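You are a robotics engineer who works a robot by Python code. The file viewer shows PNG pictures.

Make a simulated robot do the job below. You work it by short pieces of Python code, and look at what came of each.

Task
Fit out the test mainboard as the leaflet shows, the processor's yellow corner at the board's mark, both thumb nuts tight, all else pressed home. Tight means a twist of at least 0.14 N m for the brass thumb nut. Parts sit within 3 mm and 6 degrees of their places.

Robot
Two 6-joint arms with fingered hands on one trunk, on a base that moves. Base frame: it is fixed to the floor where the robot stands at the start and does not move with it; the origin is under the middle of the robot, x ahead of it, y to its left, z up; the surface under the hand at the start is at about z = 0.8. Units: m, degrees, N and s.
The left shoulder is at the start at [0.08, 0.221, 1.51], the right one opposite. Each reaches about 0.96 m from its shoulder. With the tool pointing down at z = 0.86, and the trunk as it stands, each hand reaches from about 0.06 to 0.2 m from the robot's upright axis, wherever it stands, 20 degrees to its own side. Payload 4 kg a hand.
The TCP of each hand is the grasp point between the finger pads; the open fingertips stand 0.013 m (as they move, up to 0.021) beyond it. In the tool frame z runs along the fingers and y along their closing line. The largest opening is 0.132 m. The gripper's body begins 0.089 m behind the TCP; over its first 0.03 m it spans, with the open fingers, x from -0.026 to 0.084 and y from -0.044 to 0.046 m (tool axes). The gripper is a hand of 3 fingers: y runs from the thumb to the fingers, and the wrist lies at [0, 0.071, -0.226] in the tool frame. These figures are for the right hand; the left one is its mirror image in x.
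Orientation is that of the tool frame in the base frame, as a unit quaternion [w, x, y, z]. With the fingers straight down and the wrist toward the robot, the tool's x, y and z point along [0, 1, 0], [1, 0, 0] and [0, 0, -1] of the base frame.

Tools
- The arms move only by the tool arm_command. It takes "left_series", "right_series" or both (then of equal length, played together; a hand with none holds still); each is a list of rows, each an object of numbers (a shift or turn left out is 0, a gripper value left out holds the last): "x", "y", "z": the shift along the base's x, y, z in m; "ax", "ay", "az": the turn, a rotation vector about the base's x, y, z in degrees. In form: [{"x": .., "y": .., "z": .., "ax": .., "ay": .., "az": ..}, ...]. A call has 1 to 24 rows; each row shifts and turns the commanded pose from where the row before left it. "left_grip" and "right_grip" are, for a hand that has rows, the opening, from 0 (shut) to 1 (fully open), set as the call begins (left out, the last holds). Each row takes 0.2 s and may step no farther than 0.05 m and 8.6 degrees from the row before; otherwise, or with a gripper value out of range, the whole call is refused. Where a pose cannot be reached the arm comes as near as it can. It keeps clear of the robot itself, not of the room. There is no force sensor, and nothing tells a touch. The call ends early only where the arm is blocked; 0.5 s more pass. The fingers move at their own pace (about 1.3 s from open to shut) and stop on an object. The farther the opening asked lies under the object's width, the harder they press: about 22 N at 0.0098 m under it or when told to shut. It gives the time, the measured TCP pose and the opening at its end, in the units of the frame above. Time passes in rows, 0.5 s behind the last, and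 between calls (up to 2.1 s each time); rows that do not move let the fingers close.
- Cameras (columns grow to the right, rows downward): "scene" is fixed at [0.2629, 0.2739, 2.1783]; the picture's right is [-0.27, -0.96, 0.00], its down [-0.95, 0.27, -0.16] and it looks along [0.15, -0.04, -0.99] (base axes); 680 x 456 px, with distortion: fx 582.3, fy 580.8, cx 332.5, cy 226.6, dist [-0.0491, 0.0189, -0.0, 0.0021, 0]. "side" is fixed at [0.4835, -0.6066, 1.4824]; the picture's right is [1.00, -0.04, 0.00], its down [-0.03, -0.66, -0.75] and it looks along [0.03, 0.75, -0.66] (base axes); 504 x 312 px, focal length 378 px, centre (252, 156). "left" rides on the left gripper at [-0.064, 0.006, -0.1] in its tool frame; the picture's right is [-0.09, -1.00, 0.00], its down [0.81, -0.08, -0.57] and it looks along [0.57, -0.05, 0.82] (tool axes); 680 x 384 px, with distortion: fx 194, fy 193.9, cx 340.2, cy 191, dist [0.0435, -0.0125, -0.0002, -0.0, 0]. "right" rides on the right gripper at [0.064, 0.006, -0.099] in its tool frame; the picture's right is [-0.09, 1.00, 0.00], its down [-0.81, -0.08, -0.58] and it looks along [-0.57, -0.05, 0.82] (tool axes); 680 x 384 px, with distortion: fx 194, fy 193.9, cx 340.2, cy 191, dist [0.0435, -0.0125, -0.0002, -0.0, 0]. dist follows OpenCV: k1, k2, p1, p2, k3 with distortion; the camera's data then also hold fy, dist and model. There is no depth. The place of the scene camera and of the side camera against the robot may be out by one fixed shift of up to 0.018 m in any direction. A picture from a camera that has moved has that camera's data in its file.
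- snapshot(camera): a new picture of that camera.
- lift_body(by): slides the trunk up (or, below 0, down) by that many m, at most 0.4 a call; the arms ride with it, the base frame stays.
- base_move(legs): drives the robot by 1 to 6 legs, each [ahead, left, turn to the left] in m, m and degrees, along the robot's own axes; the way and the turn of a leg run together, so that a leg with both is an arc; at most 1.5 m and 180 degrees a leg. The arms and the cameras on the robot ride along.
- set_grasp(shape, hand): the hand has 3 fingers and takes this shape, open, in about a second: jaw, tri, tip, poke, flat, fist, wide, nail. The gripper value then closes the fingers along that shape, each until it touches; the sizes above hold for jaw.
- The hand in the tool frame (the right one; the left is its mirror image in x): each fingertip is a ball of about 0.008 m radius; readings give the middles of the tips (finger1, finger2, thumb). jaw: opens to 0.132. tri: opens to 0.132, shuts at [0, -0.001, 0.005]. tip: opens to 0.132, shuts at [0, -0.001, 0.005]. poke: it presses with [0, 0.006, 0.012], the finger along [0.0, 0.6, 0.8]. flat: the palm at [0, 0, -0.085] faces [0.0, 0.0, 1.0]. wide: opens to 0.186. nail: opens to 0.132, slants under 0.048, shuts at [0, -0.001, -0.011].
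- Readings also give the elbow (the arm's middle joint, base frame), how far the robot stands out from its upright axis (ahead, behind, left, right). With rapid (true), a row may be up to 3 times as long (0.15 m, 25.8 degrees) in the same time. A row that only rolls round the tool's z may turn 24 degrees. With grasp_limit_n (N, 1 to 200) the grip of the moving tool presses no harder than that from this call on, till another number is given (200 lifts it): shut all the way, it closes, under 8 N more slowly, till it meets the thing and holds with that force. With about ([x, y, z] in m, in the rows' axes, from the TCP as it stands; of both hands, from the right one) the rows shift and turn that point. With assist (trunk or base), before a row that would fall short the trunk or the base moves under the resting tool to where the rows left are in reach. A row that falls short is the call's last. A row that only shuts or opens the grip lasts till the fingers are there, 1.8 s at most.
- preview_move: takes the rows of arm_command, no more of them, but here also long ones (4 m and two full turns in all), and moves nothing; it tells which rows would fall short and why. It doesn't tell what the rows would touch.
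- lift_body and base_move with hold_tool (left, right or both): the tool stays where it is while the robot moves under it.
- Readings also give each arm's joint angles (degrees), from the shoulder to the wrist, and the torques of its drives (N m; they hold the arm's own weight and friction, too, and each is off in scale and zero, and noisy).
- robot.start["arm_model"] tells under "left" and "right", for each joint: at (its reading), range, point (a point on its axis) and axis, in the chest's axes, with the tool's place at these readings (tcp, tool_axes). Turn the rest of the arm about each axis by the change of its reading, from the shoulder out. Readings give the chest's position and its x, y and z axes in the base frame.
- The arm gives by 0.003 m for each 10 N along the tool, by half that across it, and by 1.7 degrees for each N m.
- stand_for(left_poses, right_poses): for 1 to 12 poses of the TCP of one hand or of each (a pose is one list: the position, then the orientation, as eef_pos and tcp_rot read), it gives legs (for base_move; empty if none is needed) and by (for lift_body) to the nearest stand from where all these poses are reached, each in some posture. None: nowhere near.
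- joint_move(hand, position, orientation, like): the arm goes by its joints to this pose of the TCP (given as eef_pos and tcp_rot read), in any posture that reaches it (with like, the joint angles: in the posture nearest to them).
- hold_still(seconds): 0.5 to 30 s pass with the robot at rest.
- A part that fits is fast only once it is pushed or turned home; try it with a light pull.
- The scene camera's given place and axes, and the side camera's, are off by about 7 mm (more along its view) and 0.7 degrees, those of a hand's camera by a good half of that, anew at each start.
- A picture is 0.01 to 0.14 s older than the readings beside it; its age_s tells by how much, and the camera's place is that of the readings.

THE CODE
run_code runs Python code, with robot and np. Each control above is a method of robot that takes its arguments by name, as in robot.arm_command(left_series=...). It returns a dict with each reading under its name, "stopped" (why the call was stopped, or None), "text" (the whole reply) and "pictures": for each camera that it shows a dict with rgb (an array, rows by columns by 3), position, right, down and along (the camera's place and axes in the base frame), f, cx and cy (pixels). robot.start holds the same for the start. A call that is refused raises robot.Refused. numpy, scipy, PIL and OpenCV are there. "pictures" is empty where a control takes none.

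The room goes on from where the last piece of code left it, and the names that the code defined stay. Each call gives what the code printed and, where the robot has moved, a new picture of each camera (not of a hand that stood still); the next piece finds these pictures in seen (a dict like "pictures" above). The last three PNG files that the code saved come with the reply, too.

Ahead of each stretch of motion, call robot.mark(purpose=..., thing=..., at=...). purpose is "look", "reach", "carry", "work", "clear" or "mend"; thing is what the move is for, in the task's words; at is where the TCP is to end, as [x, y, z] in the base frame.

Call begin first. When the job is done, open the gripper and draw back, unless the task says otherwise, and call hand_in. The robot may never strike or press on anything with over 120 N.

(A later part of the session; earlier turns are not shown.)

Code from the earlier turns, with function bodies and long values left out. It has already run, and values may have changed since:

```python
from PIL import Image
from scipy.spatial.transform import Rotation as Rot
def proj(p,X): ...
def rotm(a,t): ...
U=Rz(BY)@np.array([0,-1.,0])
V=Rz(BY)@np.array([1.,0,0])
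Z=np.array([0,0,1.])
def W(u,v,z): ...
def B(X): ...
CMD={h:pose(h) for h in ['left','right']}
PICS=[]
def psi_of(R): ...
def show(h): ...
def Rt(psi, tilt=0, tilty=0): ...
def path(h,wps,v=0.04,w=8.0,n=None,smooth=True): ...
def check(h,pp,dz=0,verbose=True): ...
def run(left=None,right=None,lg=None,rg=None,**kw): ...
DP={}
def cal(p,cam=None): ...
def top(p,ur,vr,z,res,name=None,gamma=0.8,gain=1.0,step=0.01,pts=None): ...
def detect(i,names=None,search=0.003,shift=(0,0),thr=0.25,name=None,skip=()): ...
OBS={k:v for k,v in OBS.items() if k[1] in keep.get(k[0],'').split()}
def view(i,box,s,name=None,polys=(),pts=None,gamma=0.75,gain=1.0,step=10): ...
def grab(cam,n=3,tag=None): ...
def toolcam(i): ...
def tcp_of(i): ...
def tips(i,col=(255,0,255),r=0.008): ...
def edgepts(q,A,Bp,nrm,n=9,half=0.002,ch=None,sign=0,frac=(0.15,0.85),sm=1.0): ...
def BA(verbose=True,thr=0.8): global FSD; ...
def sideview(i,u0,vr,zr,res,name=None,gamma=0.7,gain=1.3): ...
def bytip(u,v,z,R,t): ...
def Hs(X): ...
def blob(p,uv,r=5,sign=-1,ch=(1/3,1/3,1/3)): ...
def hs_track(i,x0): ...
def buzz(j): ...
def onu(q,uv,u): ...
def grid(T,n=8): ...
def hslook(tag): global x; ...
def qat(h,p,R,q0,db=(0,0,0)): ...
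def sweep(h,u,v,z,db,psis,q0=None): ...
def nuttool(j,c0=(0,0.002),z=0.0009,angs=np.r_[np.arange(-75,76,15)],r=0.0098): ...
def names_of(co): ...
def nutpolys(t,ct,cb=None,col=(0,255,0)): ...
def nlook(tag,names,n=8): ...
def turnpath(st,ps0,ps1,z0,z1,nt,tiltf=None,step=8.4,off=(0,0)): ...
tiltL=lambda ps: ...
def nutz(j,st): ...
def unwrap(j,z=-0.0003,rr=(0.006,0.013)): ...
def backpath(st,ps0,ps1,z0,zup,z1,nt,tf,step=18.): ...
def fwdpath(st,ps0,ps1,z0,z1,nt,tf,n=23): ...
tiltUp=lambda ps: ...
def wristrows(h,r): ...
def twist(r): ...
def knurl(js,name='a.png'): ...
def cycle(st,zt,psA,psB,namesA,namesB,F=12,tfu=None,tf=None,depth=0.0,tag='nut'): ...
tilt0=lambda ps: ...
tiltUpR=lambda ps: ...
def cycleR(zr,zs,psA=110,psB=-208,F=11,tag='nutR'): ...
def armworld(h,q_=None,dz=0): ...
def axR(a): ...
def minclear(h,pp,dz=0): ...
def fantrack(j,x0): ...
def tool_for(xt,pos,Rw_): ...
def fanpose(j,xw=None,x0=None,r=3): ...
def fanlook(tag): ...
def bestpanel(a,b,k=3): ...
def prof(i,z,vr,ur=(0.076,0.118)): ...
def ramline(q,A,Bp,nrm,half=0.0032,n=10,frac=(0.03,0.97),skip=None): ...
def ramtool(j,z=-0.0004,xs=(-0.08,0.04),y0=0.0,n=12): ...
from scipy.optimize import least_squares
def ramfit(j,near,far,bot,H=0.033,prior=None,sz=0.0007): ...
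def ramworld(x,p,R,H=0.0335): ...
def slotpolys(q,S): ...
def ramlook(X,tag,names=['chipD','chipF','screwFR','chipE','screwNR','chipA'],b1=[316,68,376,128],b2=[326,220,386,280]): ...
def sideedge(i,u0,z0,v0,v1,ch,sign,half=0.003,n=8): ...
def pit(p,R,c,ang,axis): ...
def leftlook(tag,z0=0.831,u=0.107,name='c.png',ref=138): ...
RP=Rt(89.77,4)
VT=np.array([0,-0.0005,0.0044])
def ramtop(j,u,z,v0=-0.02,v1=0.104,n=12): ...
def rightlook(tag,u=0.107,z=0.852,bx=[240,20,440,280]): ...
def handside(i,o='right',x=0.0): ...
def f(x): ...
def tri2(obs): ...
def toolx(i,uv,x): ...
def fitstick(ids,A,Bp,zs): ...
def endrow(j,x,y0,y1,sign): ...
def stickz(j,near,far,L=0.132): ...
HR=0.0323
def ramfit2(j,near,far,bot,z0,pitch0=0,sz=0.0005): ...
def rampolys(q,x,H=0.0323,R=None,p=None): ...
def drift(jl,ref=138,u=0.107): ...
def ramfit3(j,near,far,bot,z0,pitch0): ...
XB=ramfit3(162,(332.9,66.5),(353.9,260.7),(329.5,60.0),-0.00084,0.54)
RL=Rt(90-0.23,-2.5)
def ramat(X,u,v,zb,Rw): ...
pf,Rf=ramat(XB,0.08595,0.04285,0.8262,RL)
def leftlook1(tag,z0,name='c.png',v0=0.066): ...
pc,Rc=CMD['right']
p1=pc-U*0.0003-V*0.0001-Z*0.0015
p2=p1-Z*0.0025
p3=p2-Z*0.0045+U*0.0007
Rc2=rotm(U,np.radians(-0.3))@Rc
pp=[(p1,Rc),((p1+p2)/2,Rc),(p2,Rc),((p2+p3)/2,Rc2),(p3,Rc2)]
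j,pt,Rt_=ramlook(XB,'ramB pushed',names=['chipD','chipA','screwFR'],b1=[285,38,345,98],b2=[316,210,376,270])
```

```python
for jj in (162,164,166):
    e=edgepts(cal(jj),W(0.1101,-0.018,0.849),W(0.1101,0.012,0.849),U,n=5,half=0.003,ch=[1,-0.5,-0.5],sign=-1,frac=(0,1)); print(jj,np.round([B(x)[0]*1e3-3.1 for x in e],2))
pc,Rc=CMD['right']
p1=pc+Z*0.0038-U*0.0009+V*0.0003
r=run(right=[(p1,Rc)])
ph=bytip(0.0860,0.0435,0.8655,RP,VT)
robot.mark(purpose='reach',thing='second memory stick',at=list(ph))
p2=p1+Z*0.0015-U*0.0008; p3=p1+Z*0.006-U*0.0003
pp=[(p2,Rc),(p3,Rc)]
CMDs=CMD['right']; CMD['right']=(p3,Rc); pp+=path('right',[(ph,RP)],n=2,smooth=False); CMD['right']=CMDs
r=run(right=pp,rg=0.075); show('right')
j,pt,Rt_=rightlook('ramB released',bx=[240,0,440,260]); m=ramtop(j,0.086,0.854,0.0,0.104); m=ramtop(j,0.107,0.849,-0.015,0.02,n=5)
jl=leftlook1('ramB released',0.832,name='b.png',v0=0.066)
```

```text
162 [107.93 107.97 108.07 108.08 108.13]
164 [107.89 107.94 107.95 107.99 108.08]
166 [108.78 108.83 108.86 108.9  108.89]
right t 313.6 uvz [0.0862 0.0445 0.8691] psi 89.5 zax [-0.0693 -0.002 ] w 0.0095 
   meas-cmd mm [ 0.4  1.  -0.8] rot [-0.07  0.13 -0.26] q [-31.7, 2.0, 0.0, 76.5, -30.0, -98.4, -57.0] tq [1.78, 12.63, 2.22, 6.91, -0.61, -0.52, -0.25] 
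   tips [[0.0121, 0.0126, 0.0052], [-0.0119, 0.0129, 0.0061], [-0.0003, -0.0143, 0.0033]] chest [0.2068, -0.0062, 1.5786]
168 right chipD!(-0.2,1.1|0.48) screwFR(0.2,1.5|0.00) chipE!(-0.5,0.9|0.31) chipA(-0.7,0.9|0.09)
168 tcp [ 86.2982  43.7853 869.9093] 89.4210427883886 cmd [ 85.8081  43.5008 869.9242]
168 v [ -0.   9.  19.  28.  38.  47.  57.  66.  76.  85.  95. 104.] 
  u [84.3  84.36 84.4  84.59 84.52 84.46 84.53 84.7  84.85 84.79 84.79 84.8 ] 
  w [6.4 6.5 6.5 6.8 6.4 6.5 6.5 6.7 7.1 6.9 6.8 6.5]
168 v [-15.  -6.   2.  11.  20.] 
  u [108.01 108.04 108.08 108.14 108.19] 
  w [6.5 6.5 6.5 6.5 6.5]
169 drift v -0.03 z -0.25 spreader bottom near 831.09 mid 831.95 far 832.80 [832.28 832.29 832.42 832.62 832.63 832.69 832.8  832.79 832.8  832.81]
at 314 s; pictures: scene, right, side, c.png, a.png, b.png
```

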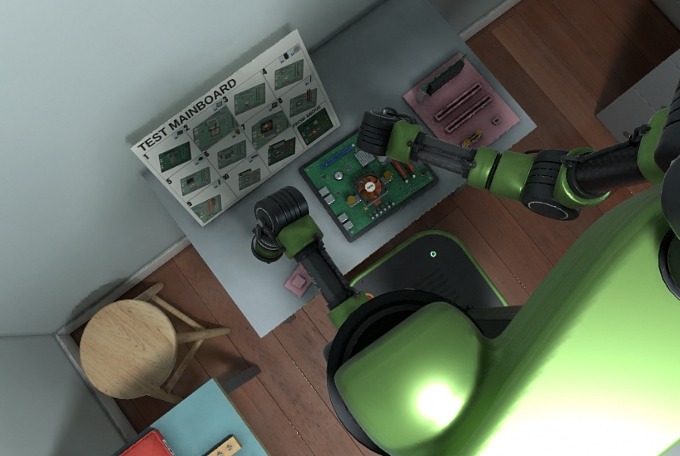

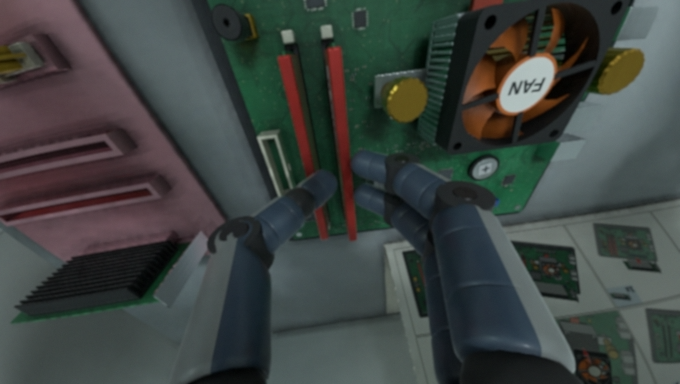

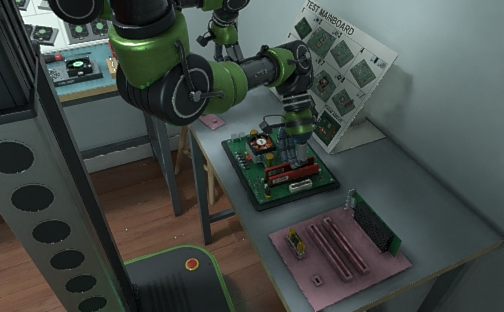

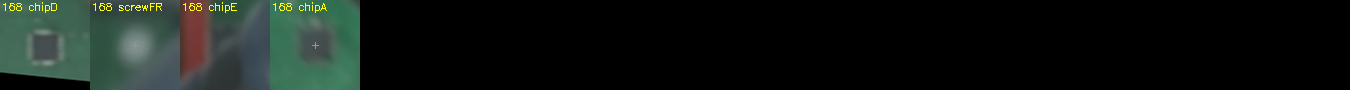

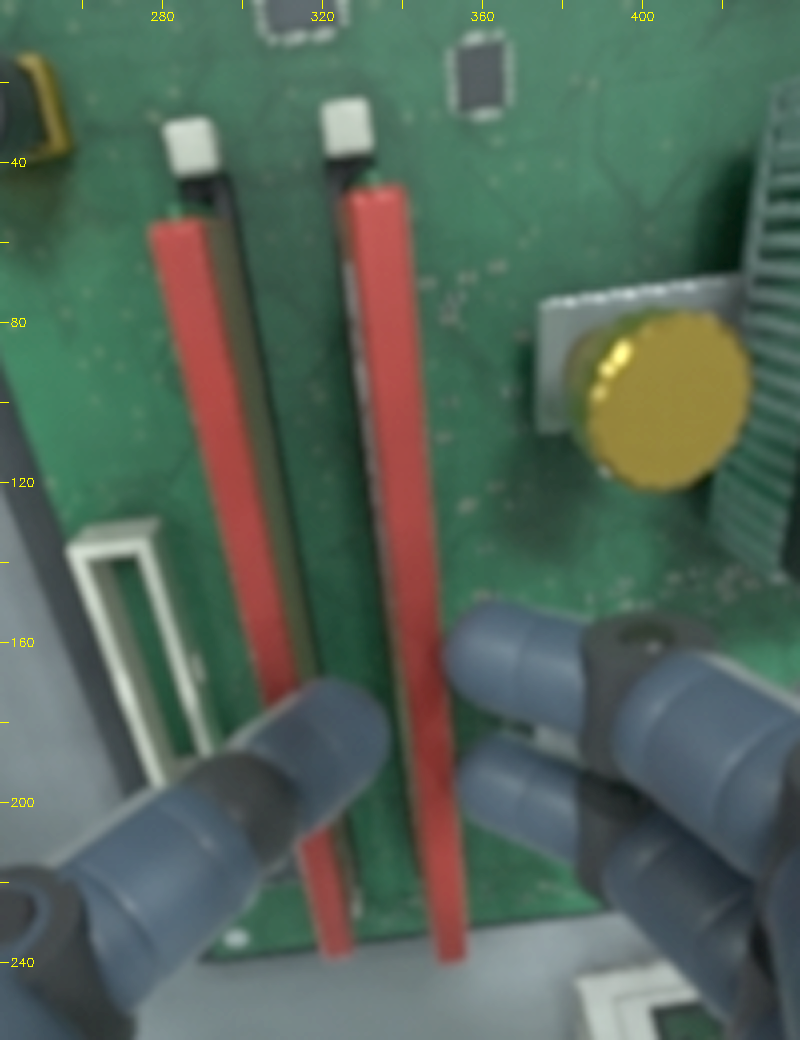

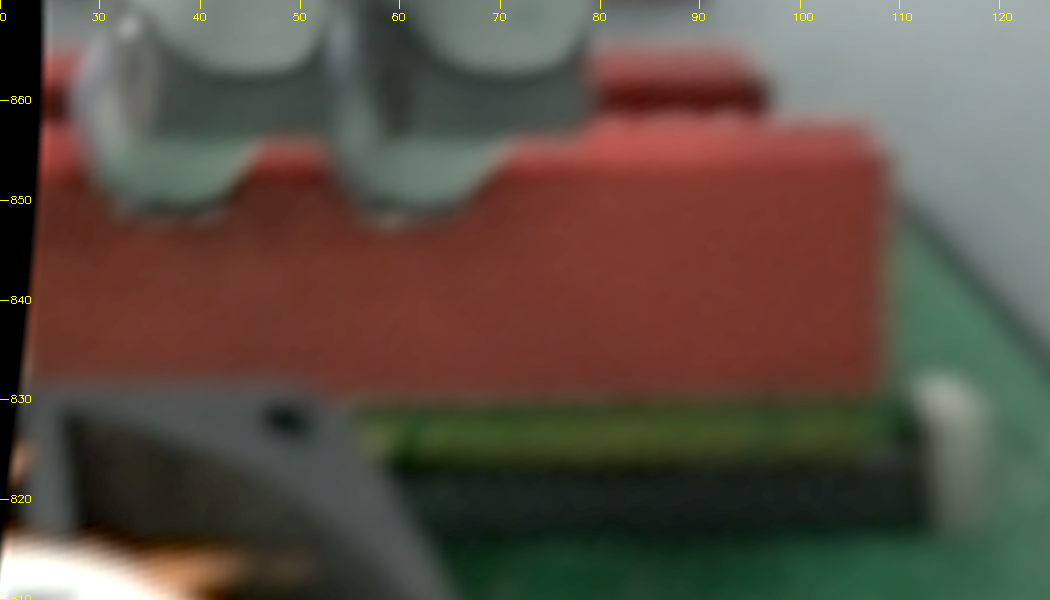

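```python
CMD['right']=(pt,Rt_)
p1=W(0.0845,0.0415,0.8690); p2=W(0.0872,0.0405,0.8540)
robot.mark(purpose='work',thing='second memory stick',at=list(p2))
pq=W(0.0846,0.0415,0.8660)
pp=[(p1,RP),(pq,RP)]+[(pq+(p2-pq)*t,RP) for t in (0.25,0.5,0.75,1)]
r=run(right=pp,rg=0.0,grasp_limit_n=200); show('right')
j,pt,Rt_=rightlook('ramB press1',bx=[240,0,440,260]); m=ramtop(j,0.086,0.850,-0.015,0.104)
jl=leftlook1('ramB press1',0.828,name='b.png',v0=0.066)
```

```text
right t 315.2 uvz [0.0844 0.0429 0.8592] psi 90.1 zax [-0.0696  0.0079] w 0.0 
   meas-cmd mm [-2.8  2.4  5.2] rot [ 0.14 -0.43  0.3 ] q [-32.1, 2.3, 0.0, 74.5, -30.3, -96.3, -55.9] tq [2.12, 2.0, 2.72, 1.21, -0.19, -0.36, -0.17] 
   tips [[0.012, 0.0081, 0.0051], [-0.0123, 0.0077, 0.0051], [-0.0007, -0.0048, 0.0043]] chest [0.2045, -0.0076, 1.579]
170 right chipD!(-0.5,2.1|0.70) screwFR(-2.2,0.2|0.08) chipE(2.8,2.1|0.07) chipA(0.2,0.5|0.13)
170 tcp [ 84.3439  42.4486 859.6825] 90.0268909395237 cmd [ 87.2  40.5 854. ]
170 v [-15.  -4.   7.  17.  28.  39.  50.  61.  72.  82.  93. 104.] 
  u [84.71 84.67 84.65 84.69 85.21 85.72 86.75 85.3  84.78 84.57 84.33 84.28] 
  w [7.1 7.5 7.4 7.3 6.4 5.6 7.9 6.  7.4 7.2 6.7 6.4]
171 drift v 0.82 z 0.11 spreader bottom near 826.40 mid 825.92 far 825.45 [825.73 825.74 825.7  825.96 825.87 825.9  825.71 825.65 825.61 825.63]
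at 315 s; pictures: scene, right, side, c.png, a.png, b.png
```

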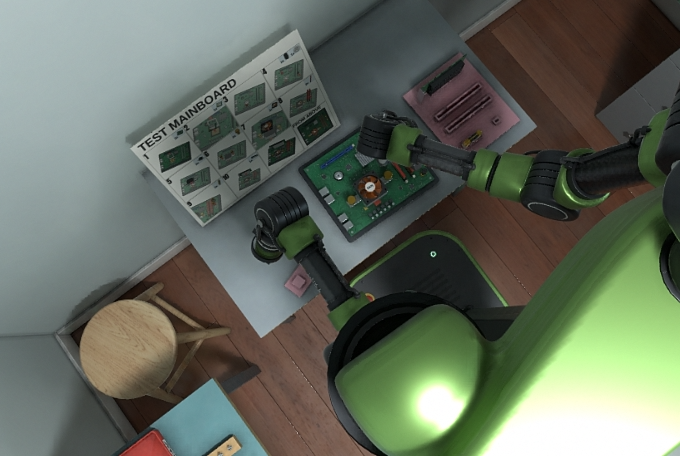

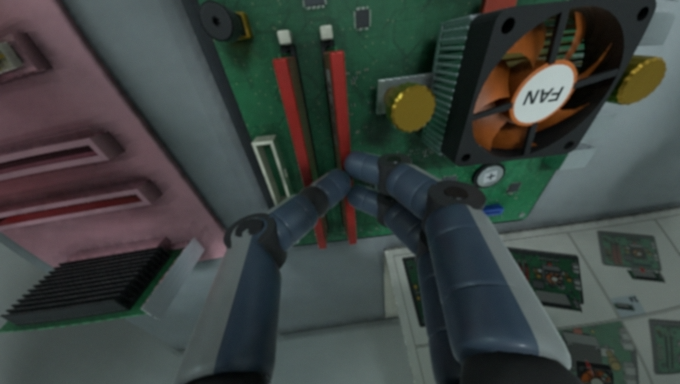

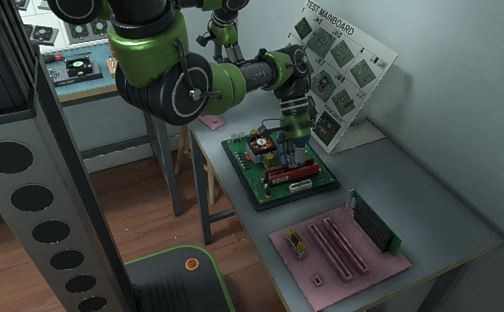

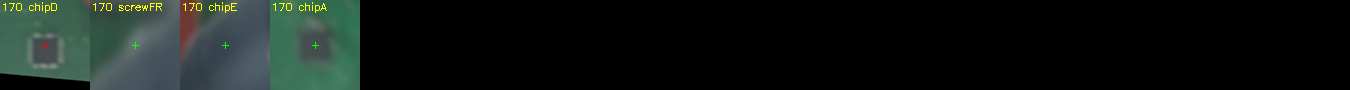

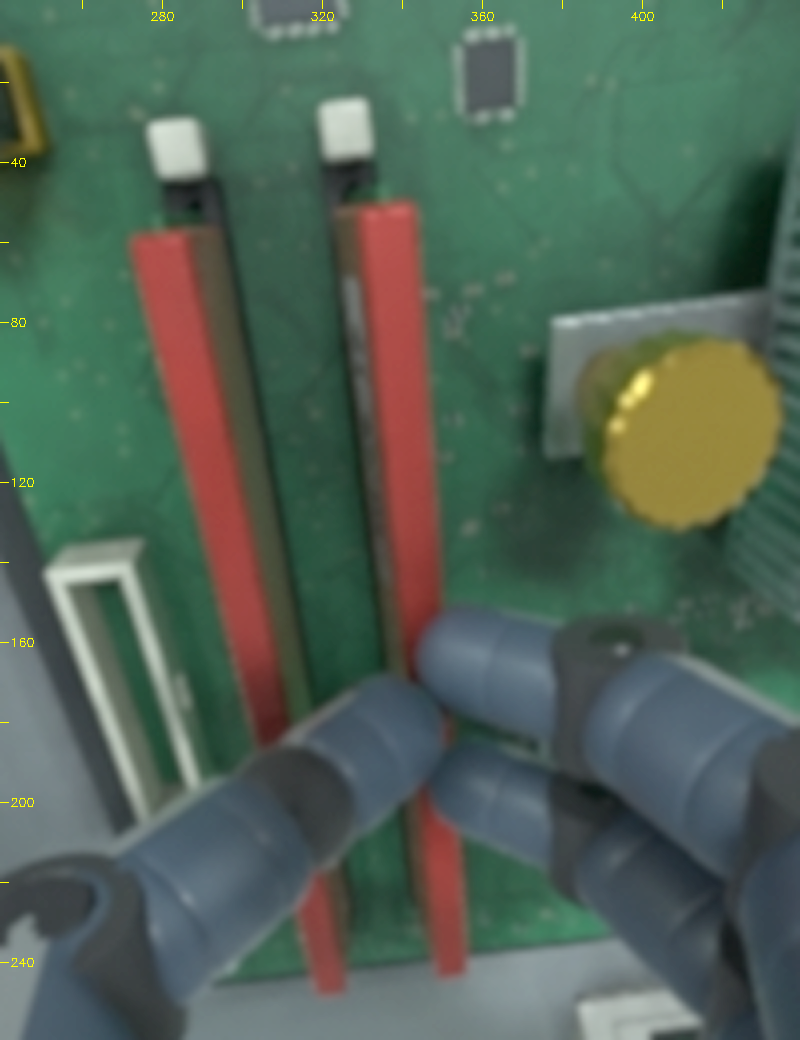

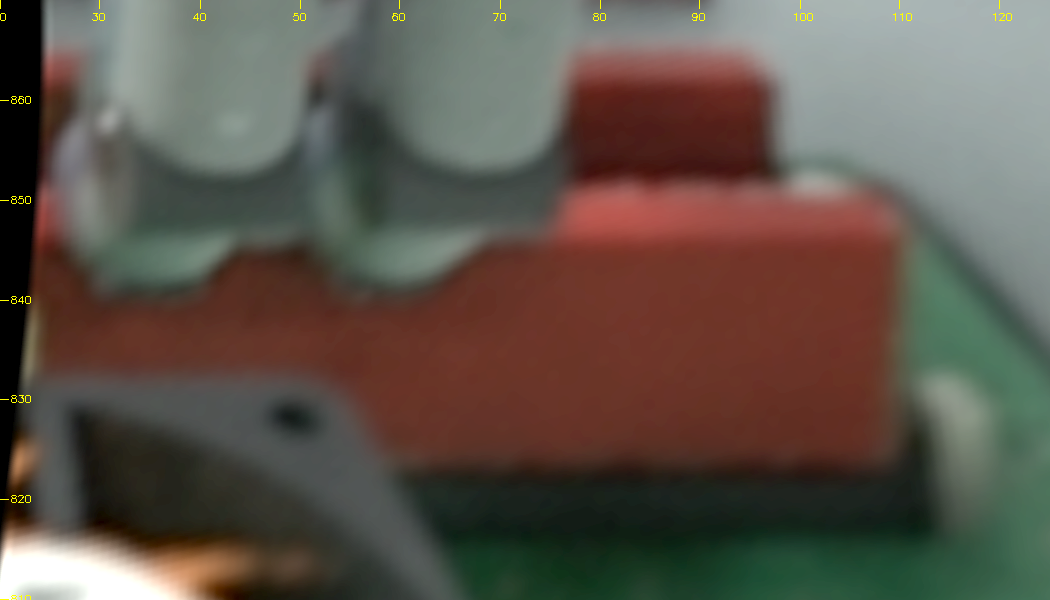

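```python
for k in [(170,'screwFR'),(170,'chipE'),(168,'screwFR')]: OBS.pop(k,None)
BA(False); pt,Rt_=tcp_of(170); print(B(pt)*1e3)
m=ramtop(170,0.0845,0.849,-0.018,0.02,n=5); m=ramtop(170,0.108,0.849,-0.018,0.02,n=5)
a=view(127,np.array([190,85,310,255]),6,None,step=10,gain=1.4); b=view(132,np.array([205,65,325,235]),6,None,step=10,gain=1.4)
Image.fromarray(np.hstack([a,b])).save('a.png')
a=view(158,np.array([70,55,230,215]),6,None,step=10,gain=1.4); b=view(161,np.array([110,45,270,205]),6,None,step=10,gain=1.4)
Image.fromarray(np.hstack([a,b])).save('b.png')
a=view(133,np.array([0,55,140,135]),7,None,step=10,gain=1.4); b=view(156,np.array([0,95,140,175]),7,None,step=10,gain=1.4)
Image.fromarray(np.hstack([a,b])).save('c.png')
```

```text
[ 84.3813  42.6749 859.6983]
170 v [-18.  -9.   1.  11.  20.] 
  u [82.69 82.7  82.73 82.75 82.8 ] 
  w [6.4 6.4 6.4 6.4 6.4]
170 v [-18.  -8.   1.  10.  20.] 
  u [107.16 107.22 107.24 107.32 107.4 ] 
  w [6.4 6.5 6.5 6.5 6.5]
at 315 s; pictures: a.png, b.png, c.png
```

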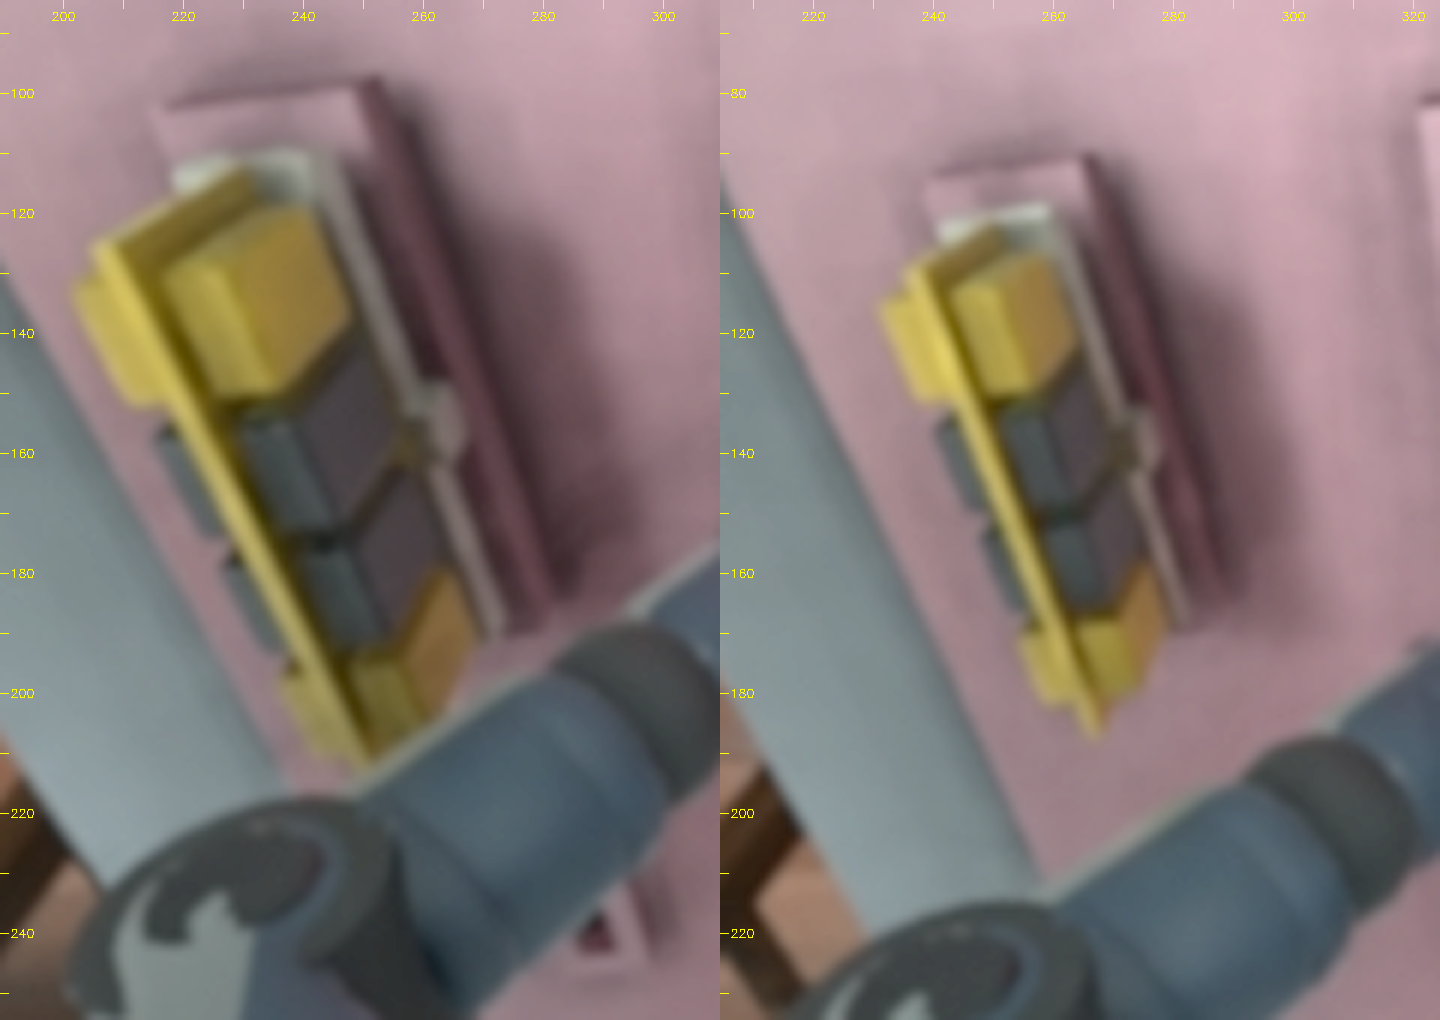

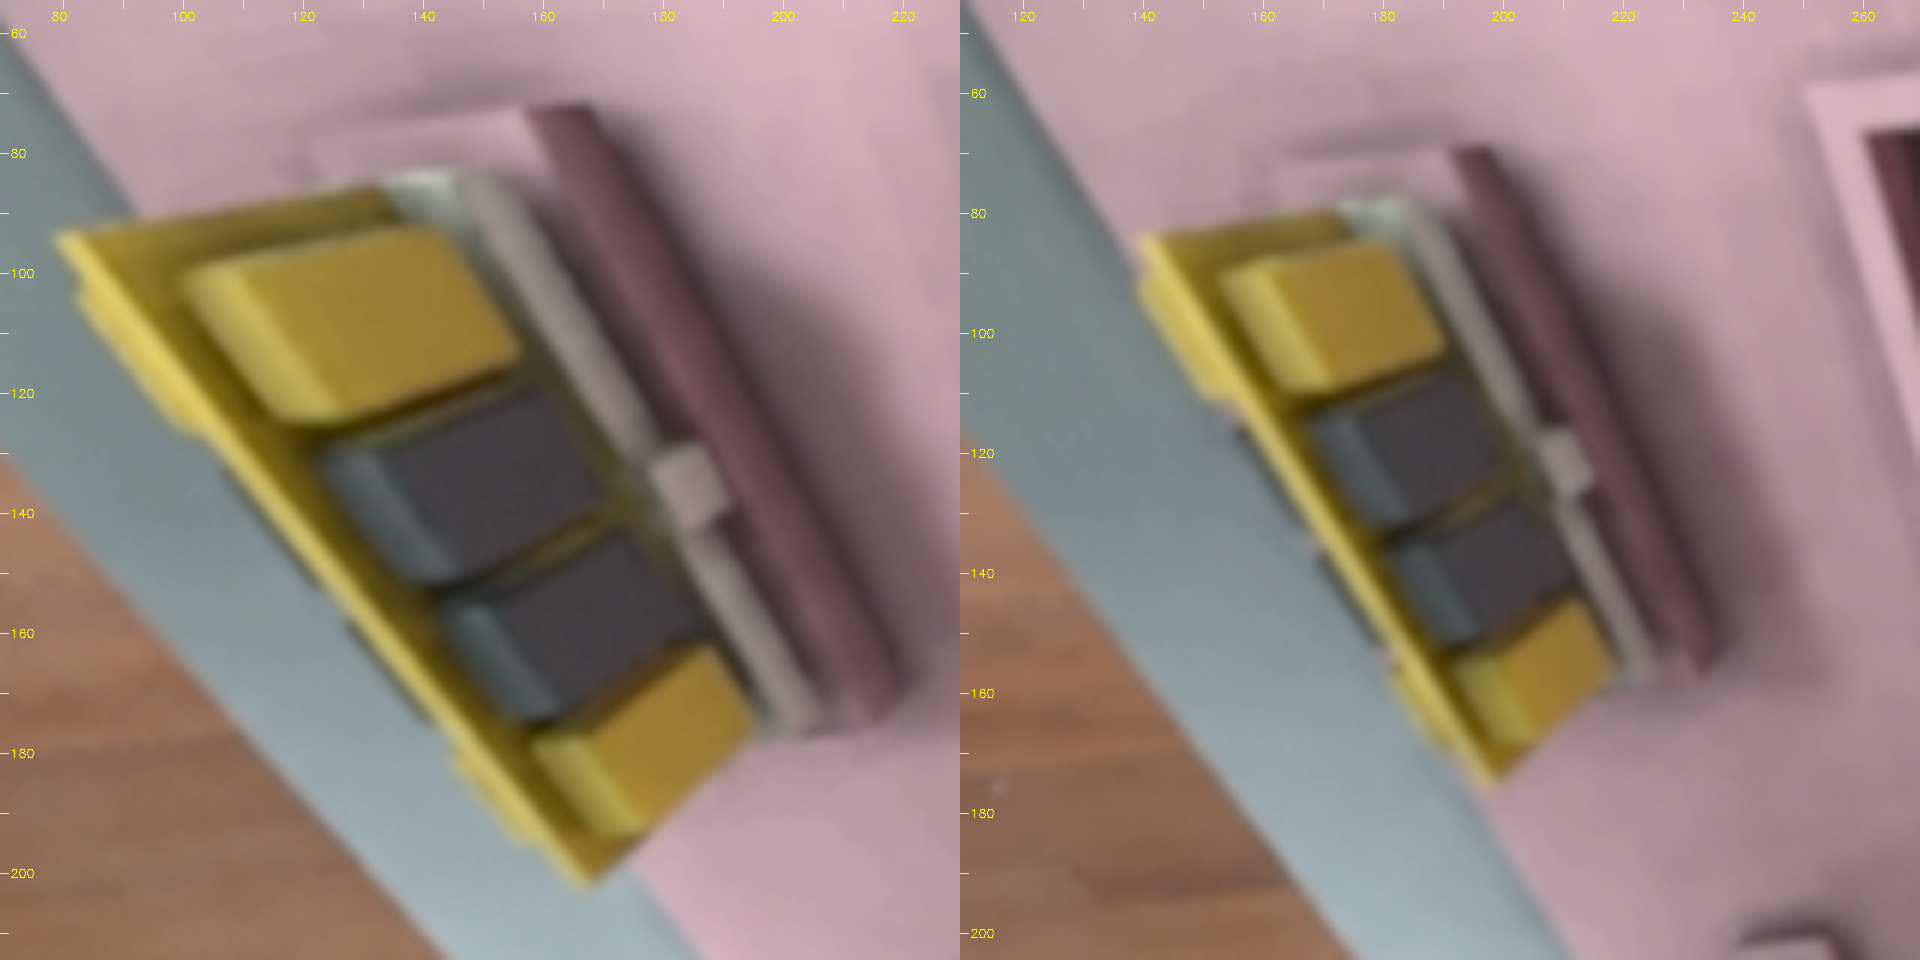

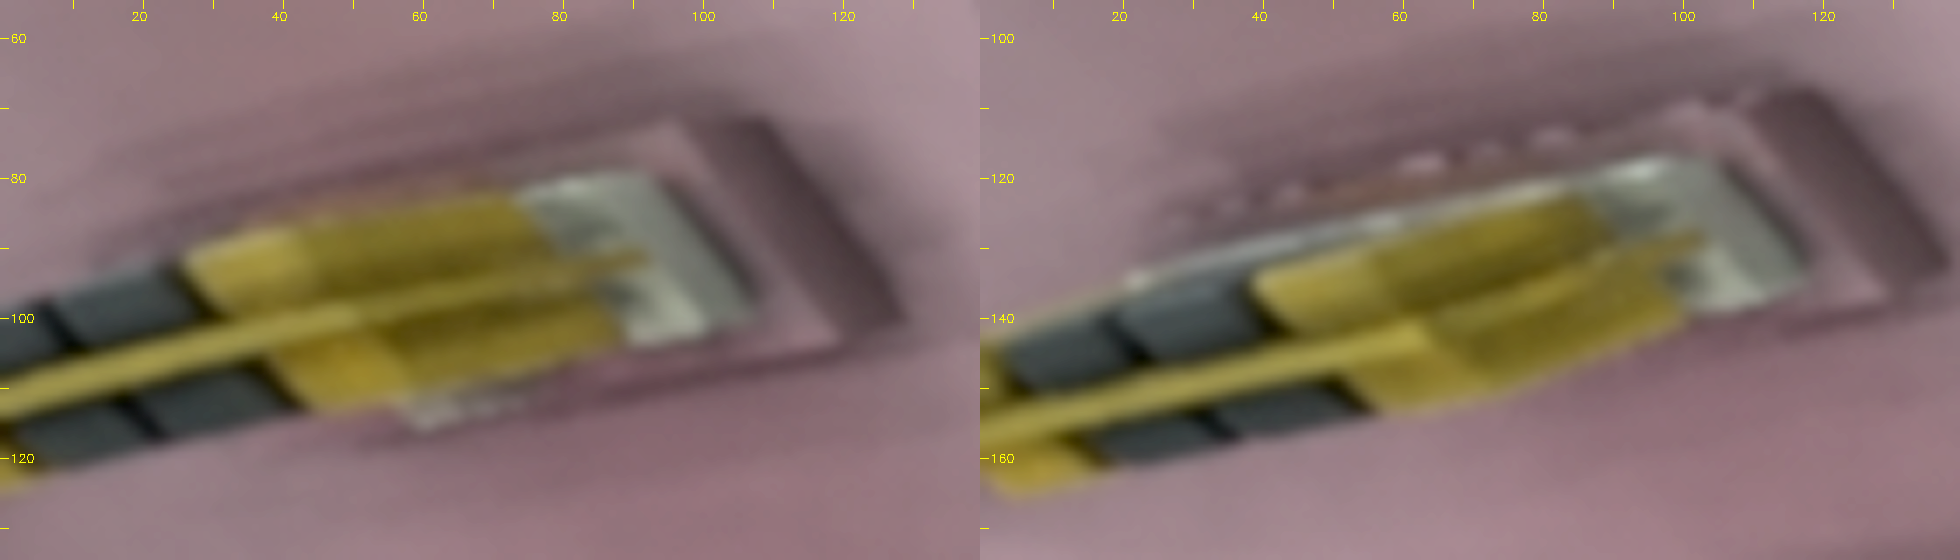

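```python
pc,Rc=CMD['right']
p1=pc+U*0.0018+Z*0.0005; p2=pc+U*0.0033+Z*0.0015
r=run(right=[(p1,Rc),(p2,Rc)]); show('right')
j=grab('right',n=6,tag='ramB righted'); T=detect(j,['chipA','chipD'],search=0.0025,thr=0.3); BA(False); print(B(tcp_of(j)[0])*1e3)
m=ramtop(j,0.0855,0.849,-0.018,0.02,n=5); m=ramtop(j,0.108,0.849,-0.018,0.02,n=5)
view(j,np.array([240,0,440,260]),4,'a.png',step=20,gain=1.3)
jl=leftlook1('ramB righted',0.828,name='b.png',v0=0.066)
```

```text
right t 315.9 uvz [0.0879 0.0422 0.8605] psi 90.1 zax [-0.0696  0.0079] w 0.0 
   meas-cmd mm [-2.6  1.7  5. ] rot [ 0.14 -0.43  0.3 ] q [-31.7, 1.9, 0.0, 75.0, -30.4, -96.3, -56.4] tq [2.68, 2.43, 2.08, 1.48, -0.47, -0.49, -0.28] 
   tips [[0.012, 0.0079, 0.0041], [-0.0123, 0.0077, 0.0051], [-0.0007, -0.0048, 0.0043]] chest [0.205, -0.0076, 1.5789]
172 right chipA(0.3,-0.4|0.13) chipD!(-0.2,1.9|0.71)
[ 87.7963  42.81   860.3171]
172 v [-18.  -9.   1.  10.  20.] 
  u [85.37 85.32 85.43 85.51 85.58] 
  w [6.6 6.6 6.7 6.8 6.7]
172 v [-18.  -9.   1.  10.  20.] 
  u [107.36 107.42 107.51 107.58 107.63] 
  w [6.4 6.5 6.5 6.5 6.5]
173 drift v 0.44 z 0.01 spreader bottom near 826.25 mid 826.16 far 826.07 [826.13 826.21 826.16 826.23 826.3  826.33 826.19 826.4  826.18 826.15]
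at 316 s; pictures: scene, right, side, a.png, b.png
```

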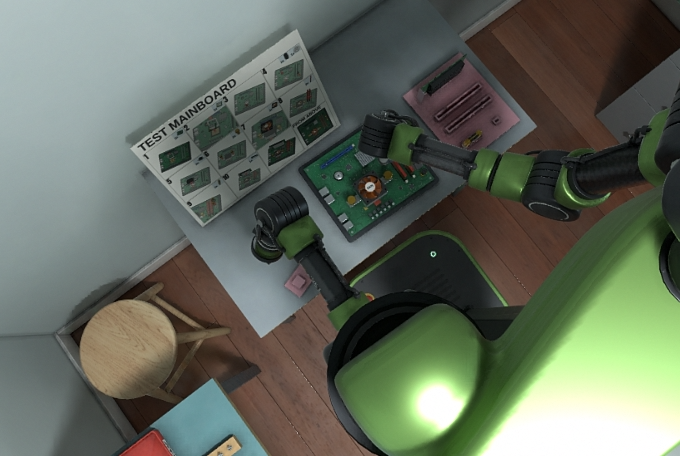

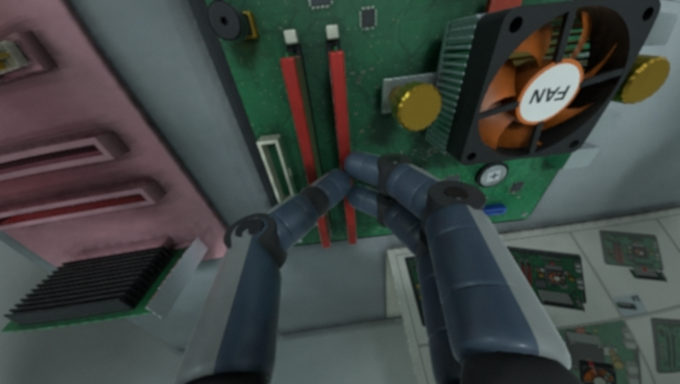

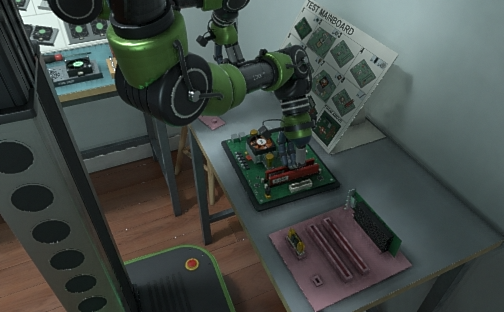

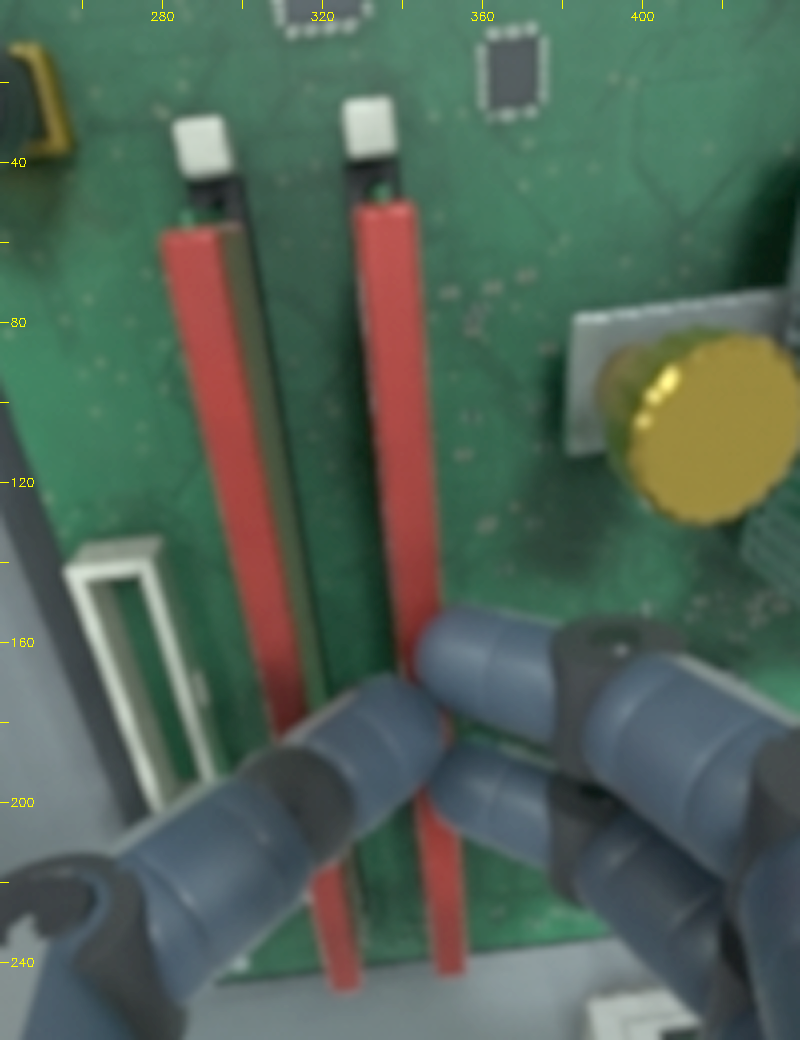

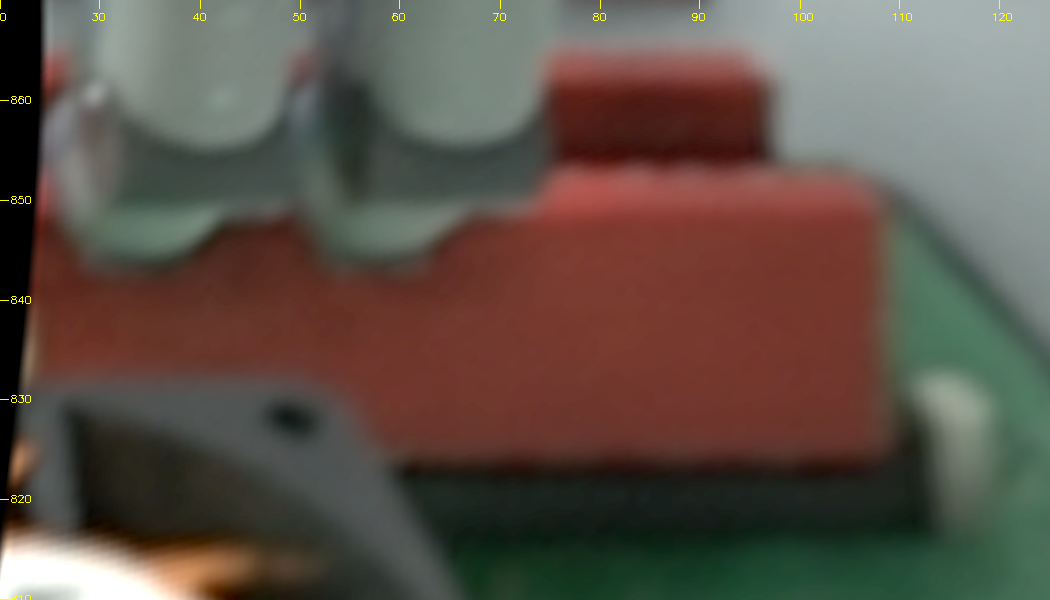

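```python
PT={'pcb top left':{127:(206.5,125.5),132:(237,109),158:(80.5,93),161:(140.5,83.5),133:(50,99.5),156:(61,142)},
'pcb top right':{132:(267,187),158:(167.5,201.5),161:(198.5,175.5)},
'pcb bot left':{127:(229,112.5),132:(250.5,102),158:(133,85.5),161:(172.5,79),133:(92,91.5),156:(103.5,128.5)},
'blk1 top out left':{127:(225,126),158:(110.5,98),161:(158.5,88.5),133:(57,111.5)},
'blk1 top out right':{127:(234,150),158:(125,124.5),161:(168.5,110),133:(45,113.5)},
'blk1 bot out left':{127:(240,119.5),158:(141.5,92.5),161:(181,84.5),133:(89.5,103.5),156:(101,140)},
'blk1 bot out right':{127:(247.5,138),158:(156.5,113.5),161:(190.5,102)},
'blk4 top out right':{132:(274,180),158:(176,193.5),161:(204,168.5)},
'blk4 bot out right':{132:(279,167),158:(196,175.5),161:(218.5,156)},
'nearblk1 top out left':{127:(201.5,132.5),132:(231,115),133:(39,86.5),156:(52,130.5)},
'base top far left':{127:(241.5,109.5),132:(258.5,98.5),158:(147,83),161:(185,77.5),133:(100.5,102),156:(111,138.5)},
'base top near left':{127:(218,113),132:(241,101),133:(86,79.5),156:(98,117)},
'base top far right':{127:(271,191),132:(280.5,169),158:(202,177),161:(222.5,157.5)},
'holder top far left':{127:(249,98.5),132:(264.5,90.5),158:(156.5,72.5),161:(191,69.5),133:(119.5,103),156:(129,137)},
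'holder top near left':{127:(215,102.5),132:(239,94.5),158:(121,77.5),161:(162.5,72),133:(96.5,72),156:(108,109)},
'holder bot far left':{158:(167,71.5),161:(197.5,69),133:(129,100.5),156:(138,133)},
}
for k,o in PT.items(): print(k,*tri2(o))
ims=[top(i,(0.12,0.155),(0.01,0.085),0.830,0.0001,None,step=0.002) for i in [152,154,168,170,111]]
Image.fromarray(np.hstack(ims)).save('a.png')
ims=[top(i,(0.12,0.155),(0.01,0.085),0.830,0.0001,None,step=0.002) for i in [57,63,156,109,120]]
Image.fromarray(np.hstack(ims)).save('b.png')
```

```text
pcb top left [251.  -38.5 845.6] [ 0.3 -1.2  0.5  2.4 -2.2  0.8  1.   1.4  0.4 -0.6  1.9  0.1]
pcb top right [303.9 -37.4 842.5] [-0.1  0.8 -0.2 -0.3  0.3 -0.3]
pcb bot left [251.3 -38.4 821.3] [ 1.3 -1.1  0.8  1.2 -2.  -0.1  0.8  1.2  0.8 -0.4 -0.2 -0.5]
blk1 top out left [253.7 -32.6 843. ] [ 1.7  2.  -4.2  1.1  2.5  1.1  3.4 -1.4]
blk1 top out right [263.3 -32.5 843. ] [ 0.8 -1.2 -1.6 -0.3  3.2 -0.3 -1.6 -0.9]
blk1 bot out left [253.9 -32.5 825.6] [ 0.8 -1.3 -0.8 -0.1  0.7  1.2  0.2 -0.2 -0.6 -0.1]
blk1 bot out right [263.7 -32.6 824.2] [ 0.3 -1.8 -0.9  0.5  0.8  1.5]
blk4 top out right [299.6 -31.8 841.5] [-0.4  1.4 -0.9 -0.7  1.5 -0.4]
blk4 bot out right [299.8 -31.7 821.8] [-0.1  1.6 -0.4 -1.   0.6 -0.3]
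nearblk1 top out left [254.7 -44.3 842.7] [-1.4 -0.7  0.3  2.7  0.9  0.4  0.2  0.1]
base top far left [250.7 -32.  821.2] [ 1.  -0.1  2.4  3.1 -2.5  0.2 -1.   1.   1.6 -0.   1.3 -1. ]
base top near left [250.9 -44.7 820.3] [ 0.1 -2.1  0.6  1.8  0.4 -0.4 -1.   0.1]
base top far right [303.  -31.3 818.9] [-0.2 -1.2  0.5  1.5 -0.7 -0.4  0.6  0.5]
holder top far left [246.8 -29.6 814.3] [-0.1 -0.   1.   2.5 -1.4 -0.5  0.4  0.2  0.7  0.   0.7 -0.3]
holder top near left [248.  -47.6 813.4] [ 0.9 -0.1  0.1  1.7 -1.4 -0.8  0.1  1.3  1.3 -0.2 -0.1 -0.1]
holder bot far left [247.1 -29.7 806.3] [-0.9 -0.   0.9  0.5  0.2  0.2  0.2 -0.2]
at 316 s; pictures: a.png, b.png
```

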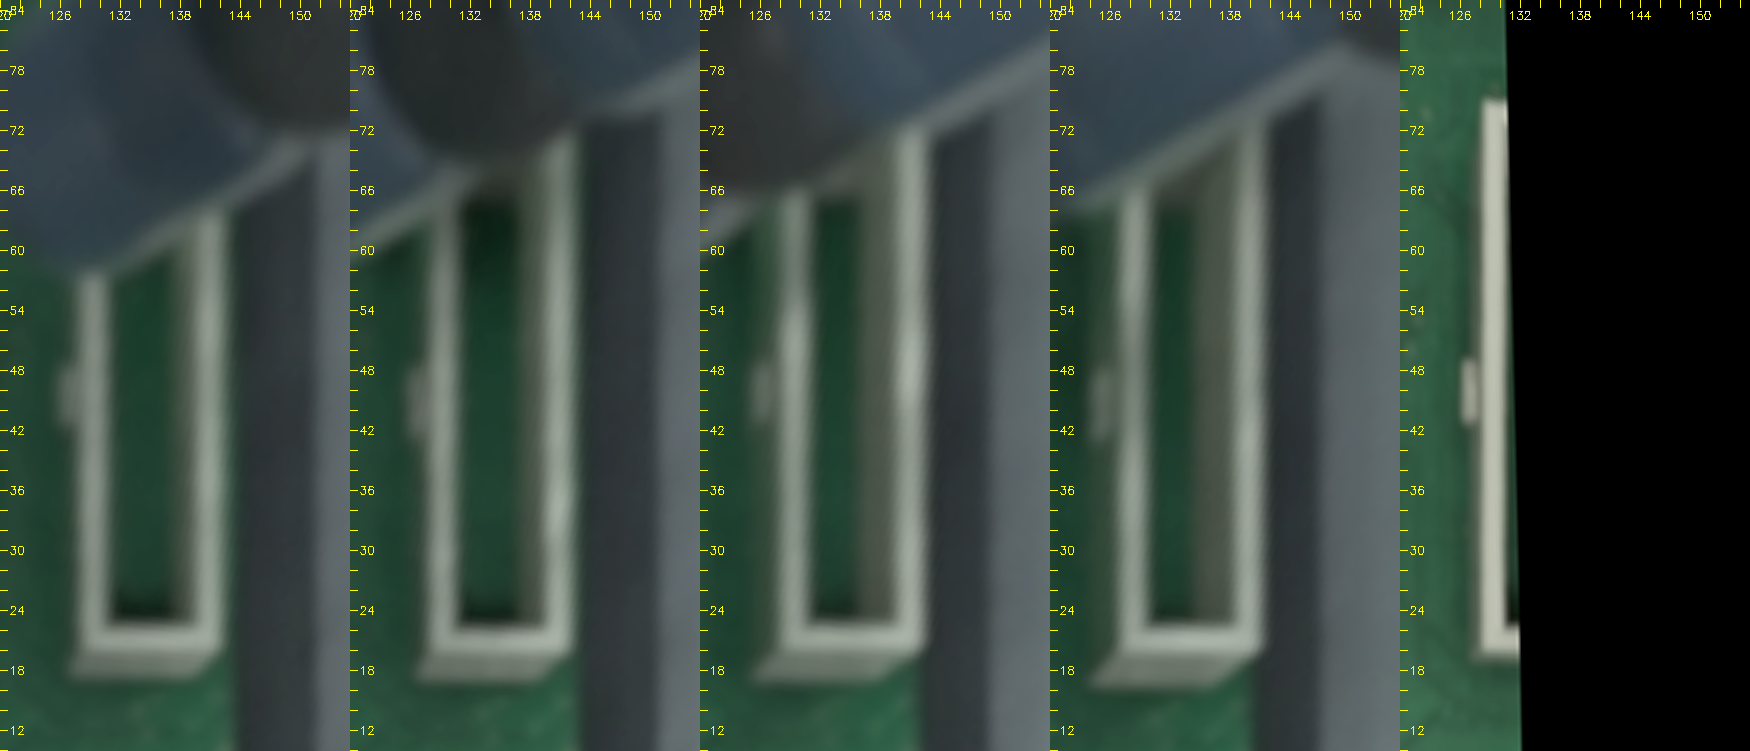

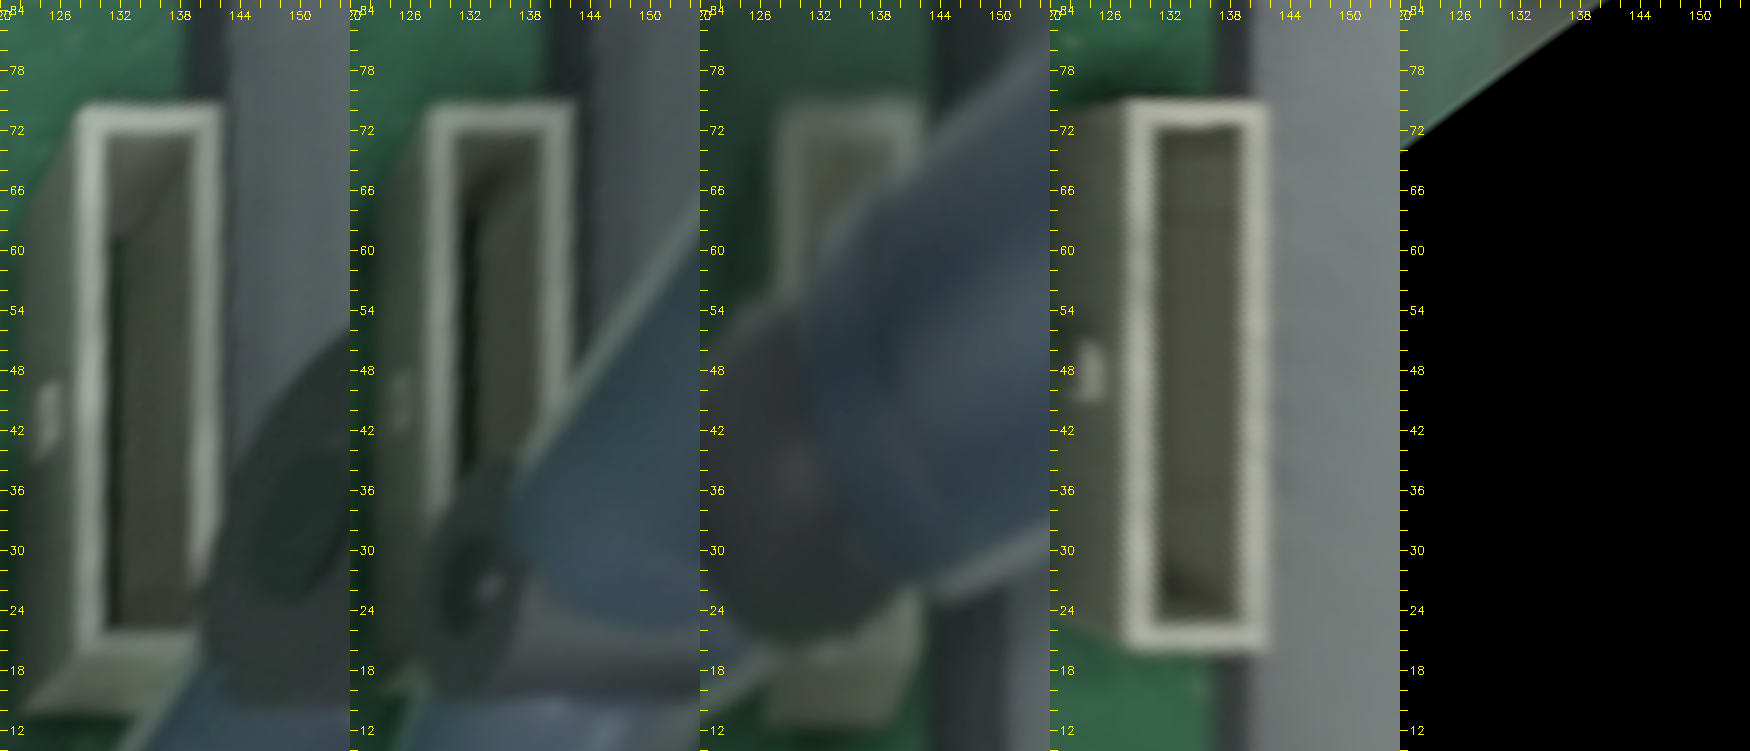

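```python
pc,Rc=CMD['right']
RG=Rt(2.5,4)
pg=W(0.2772,-0.0380,0.8425)
robot.mark(purpose='clear',thing='second memory stick',at=list(W(0.088,0.042,0.874)))
pp=[(W(0.0885,0.042,0.8625),RP),(W(0.0880,0.042,0.874),RP)]
r=run(right=pp)
robot.mark(purpose='reach',thing='power plug',at=list(pg))
wps=[(W(0.108,0.034,0.884),Rt(80,5)),(W(0.205,-0.008,0.884),Rt(33,8)),(W(0.266,-0.034,0.870),Rt(6,8)),(pg+Z*0.018,Rt(2.5,5.5)),(pg,RG)]
pp=path('right',wps,v=[0.03,0.035,0.03,0.015,0.009],w=8.2)
if check('right',pp):
    r=run(right=pp,rg=0.17); show('right')
    j=grab('right',n=6,tag='at plug')
    view(j,np.array([270,110,420,260]),7,'a.png',step=10,gain=1.3,polys=tips(j))
    jl=leftlook1('ramB done',0.828,name='b.png',v0=0.066); print(j)
```

```text
right n 15 ok min [ -31.  -12.   80.  -29. -111.  -56.] max [   9.    0.   92.   -7. -101.  -11.] end [   8.   -9.   83.   -7. -110.  -11.] e 0.0000
right t 320.6 uvz [ 0.277  -0.0379  0.842 ] psi 2.9 zax [-0.0002  0.0671] w 0.0218 
   meas-cmd mm [-0.2  0.1 -0.5] rot [-0.23  0.07  0.42] q [8.0, -8.9, 0.0, 83.1, -7.1, -109.5, -11.1] tq [1.56, 5.67, 2.38, 6.03, -0.14, -0.81, -0.31] 
   tips [[0.0127, 0.0197, 0.0067], [-0.0117, 0.0195, 0.0049], [-0.0001, -0.0193, 0.0044]] chest [0.2062, -0.0063, 1.579]
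175 drift v -0.30 z -0.24 spreader bottom near 827.14 mid 826.65 far 826.16 [826.45 826.56 826.48 826.64 826.49 826.35 826.55 826.37 826.4  826.34]
174
at 321 s; pictures: scene, right, side, a.png, b.png
```

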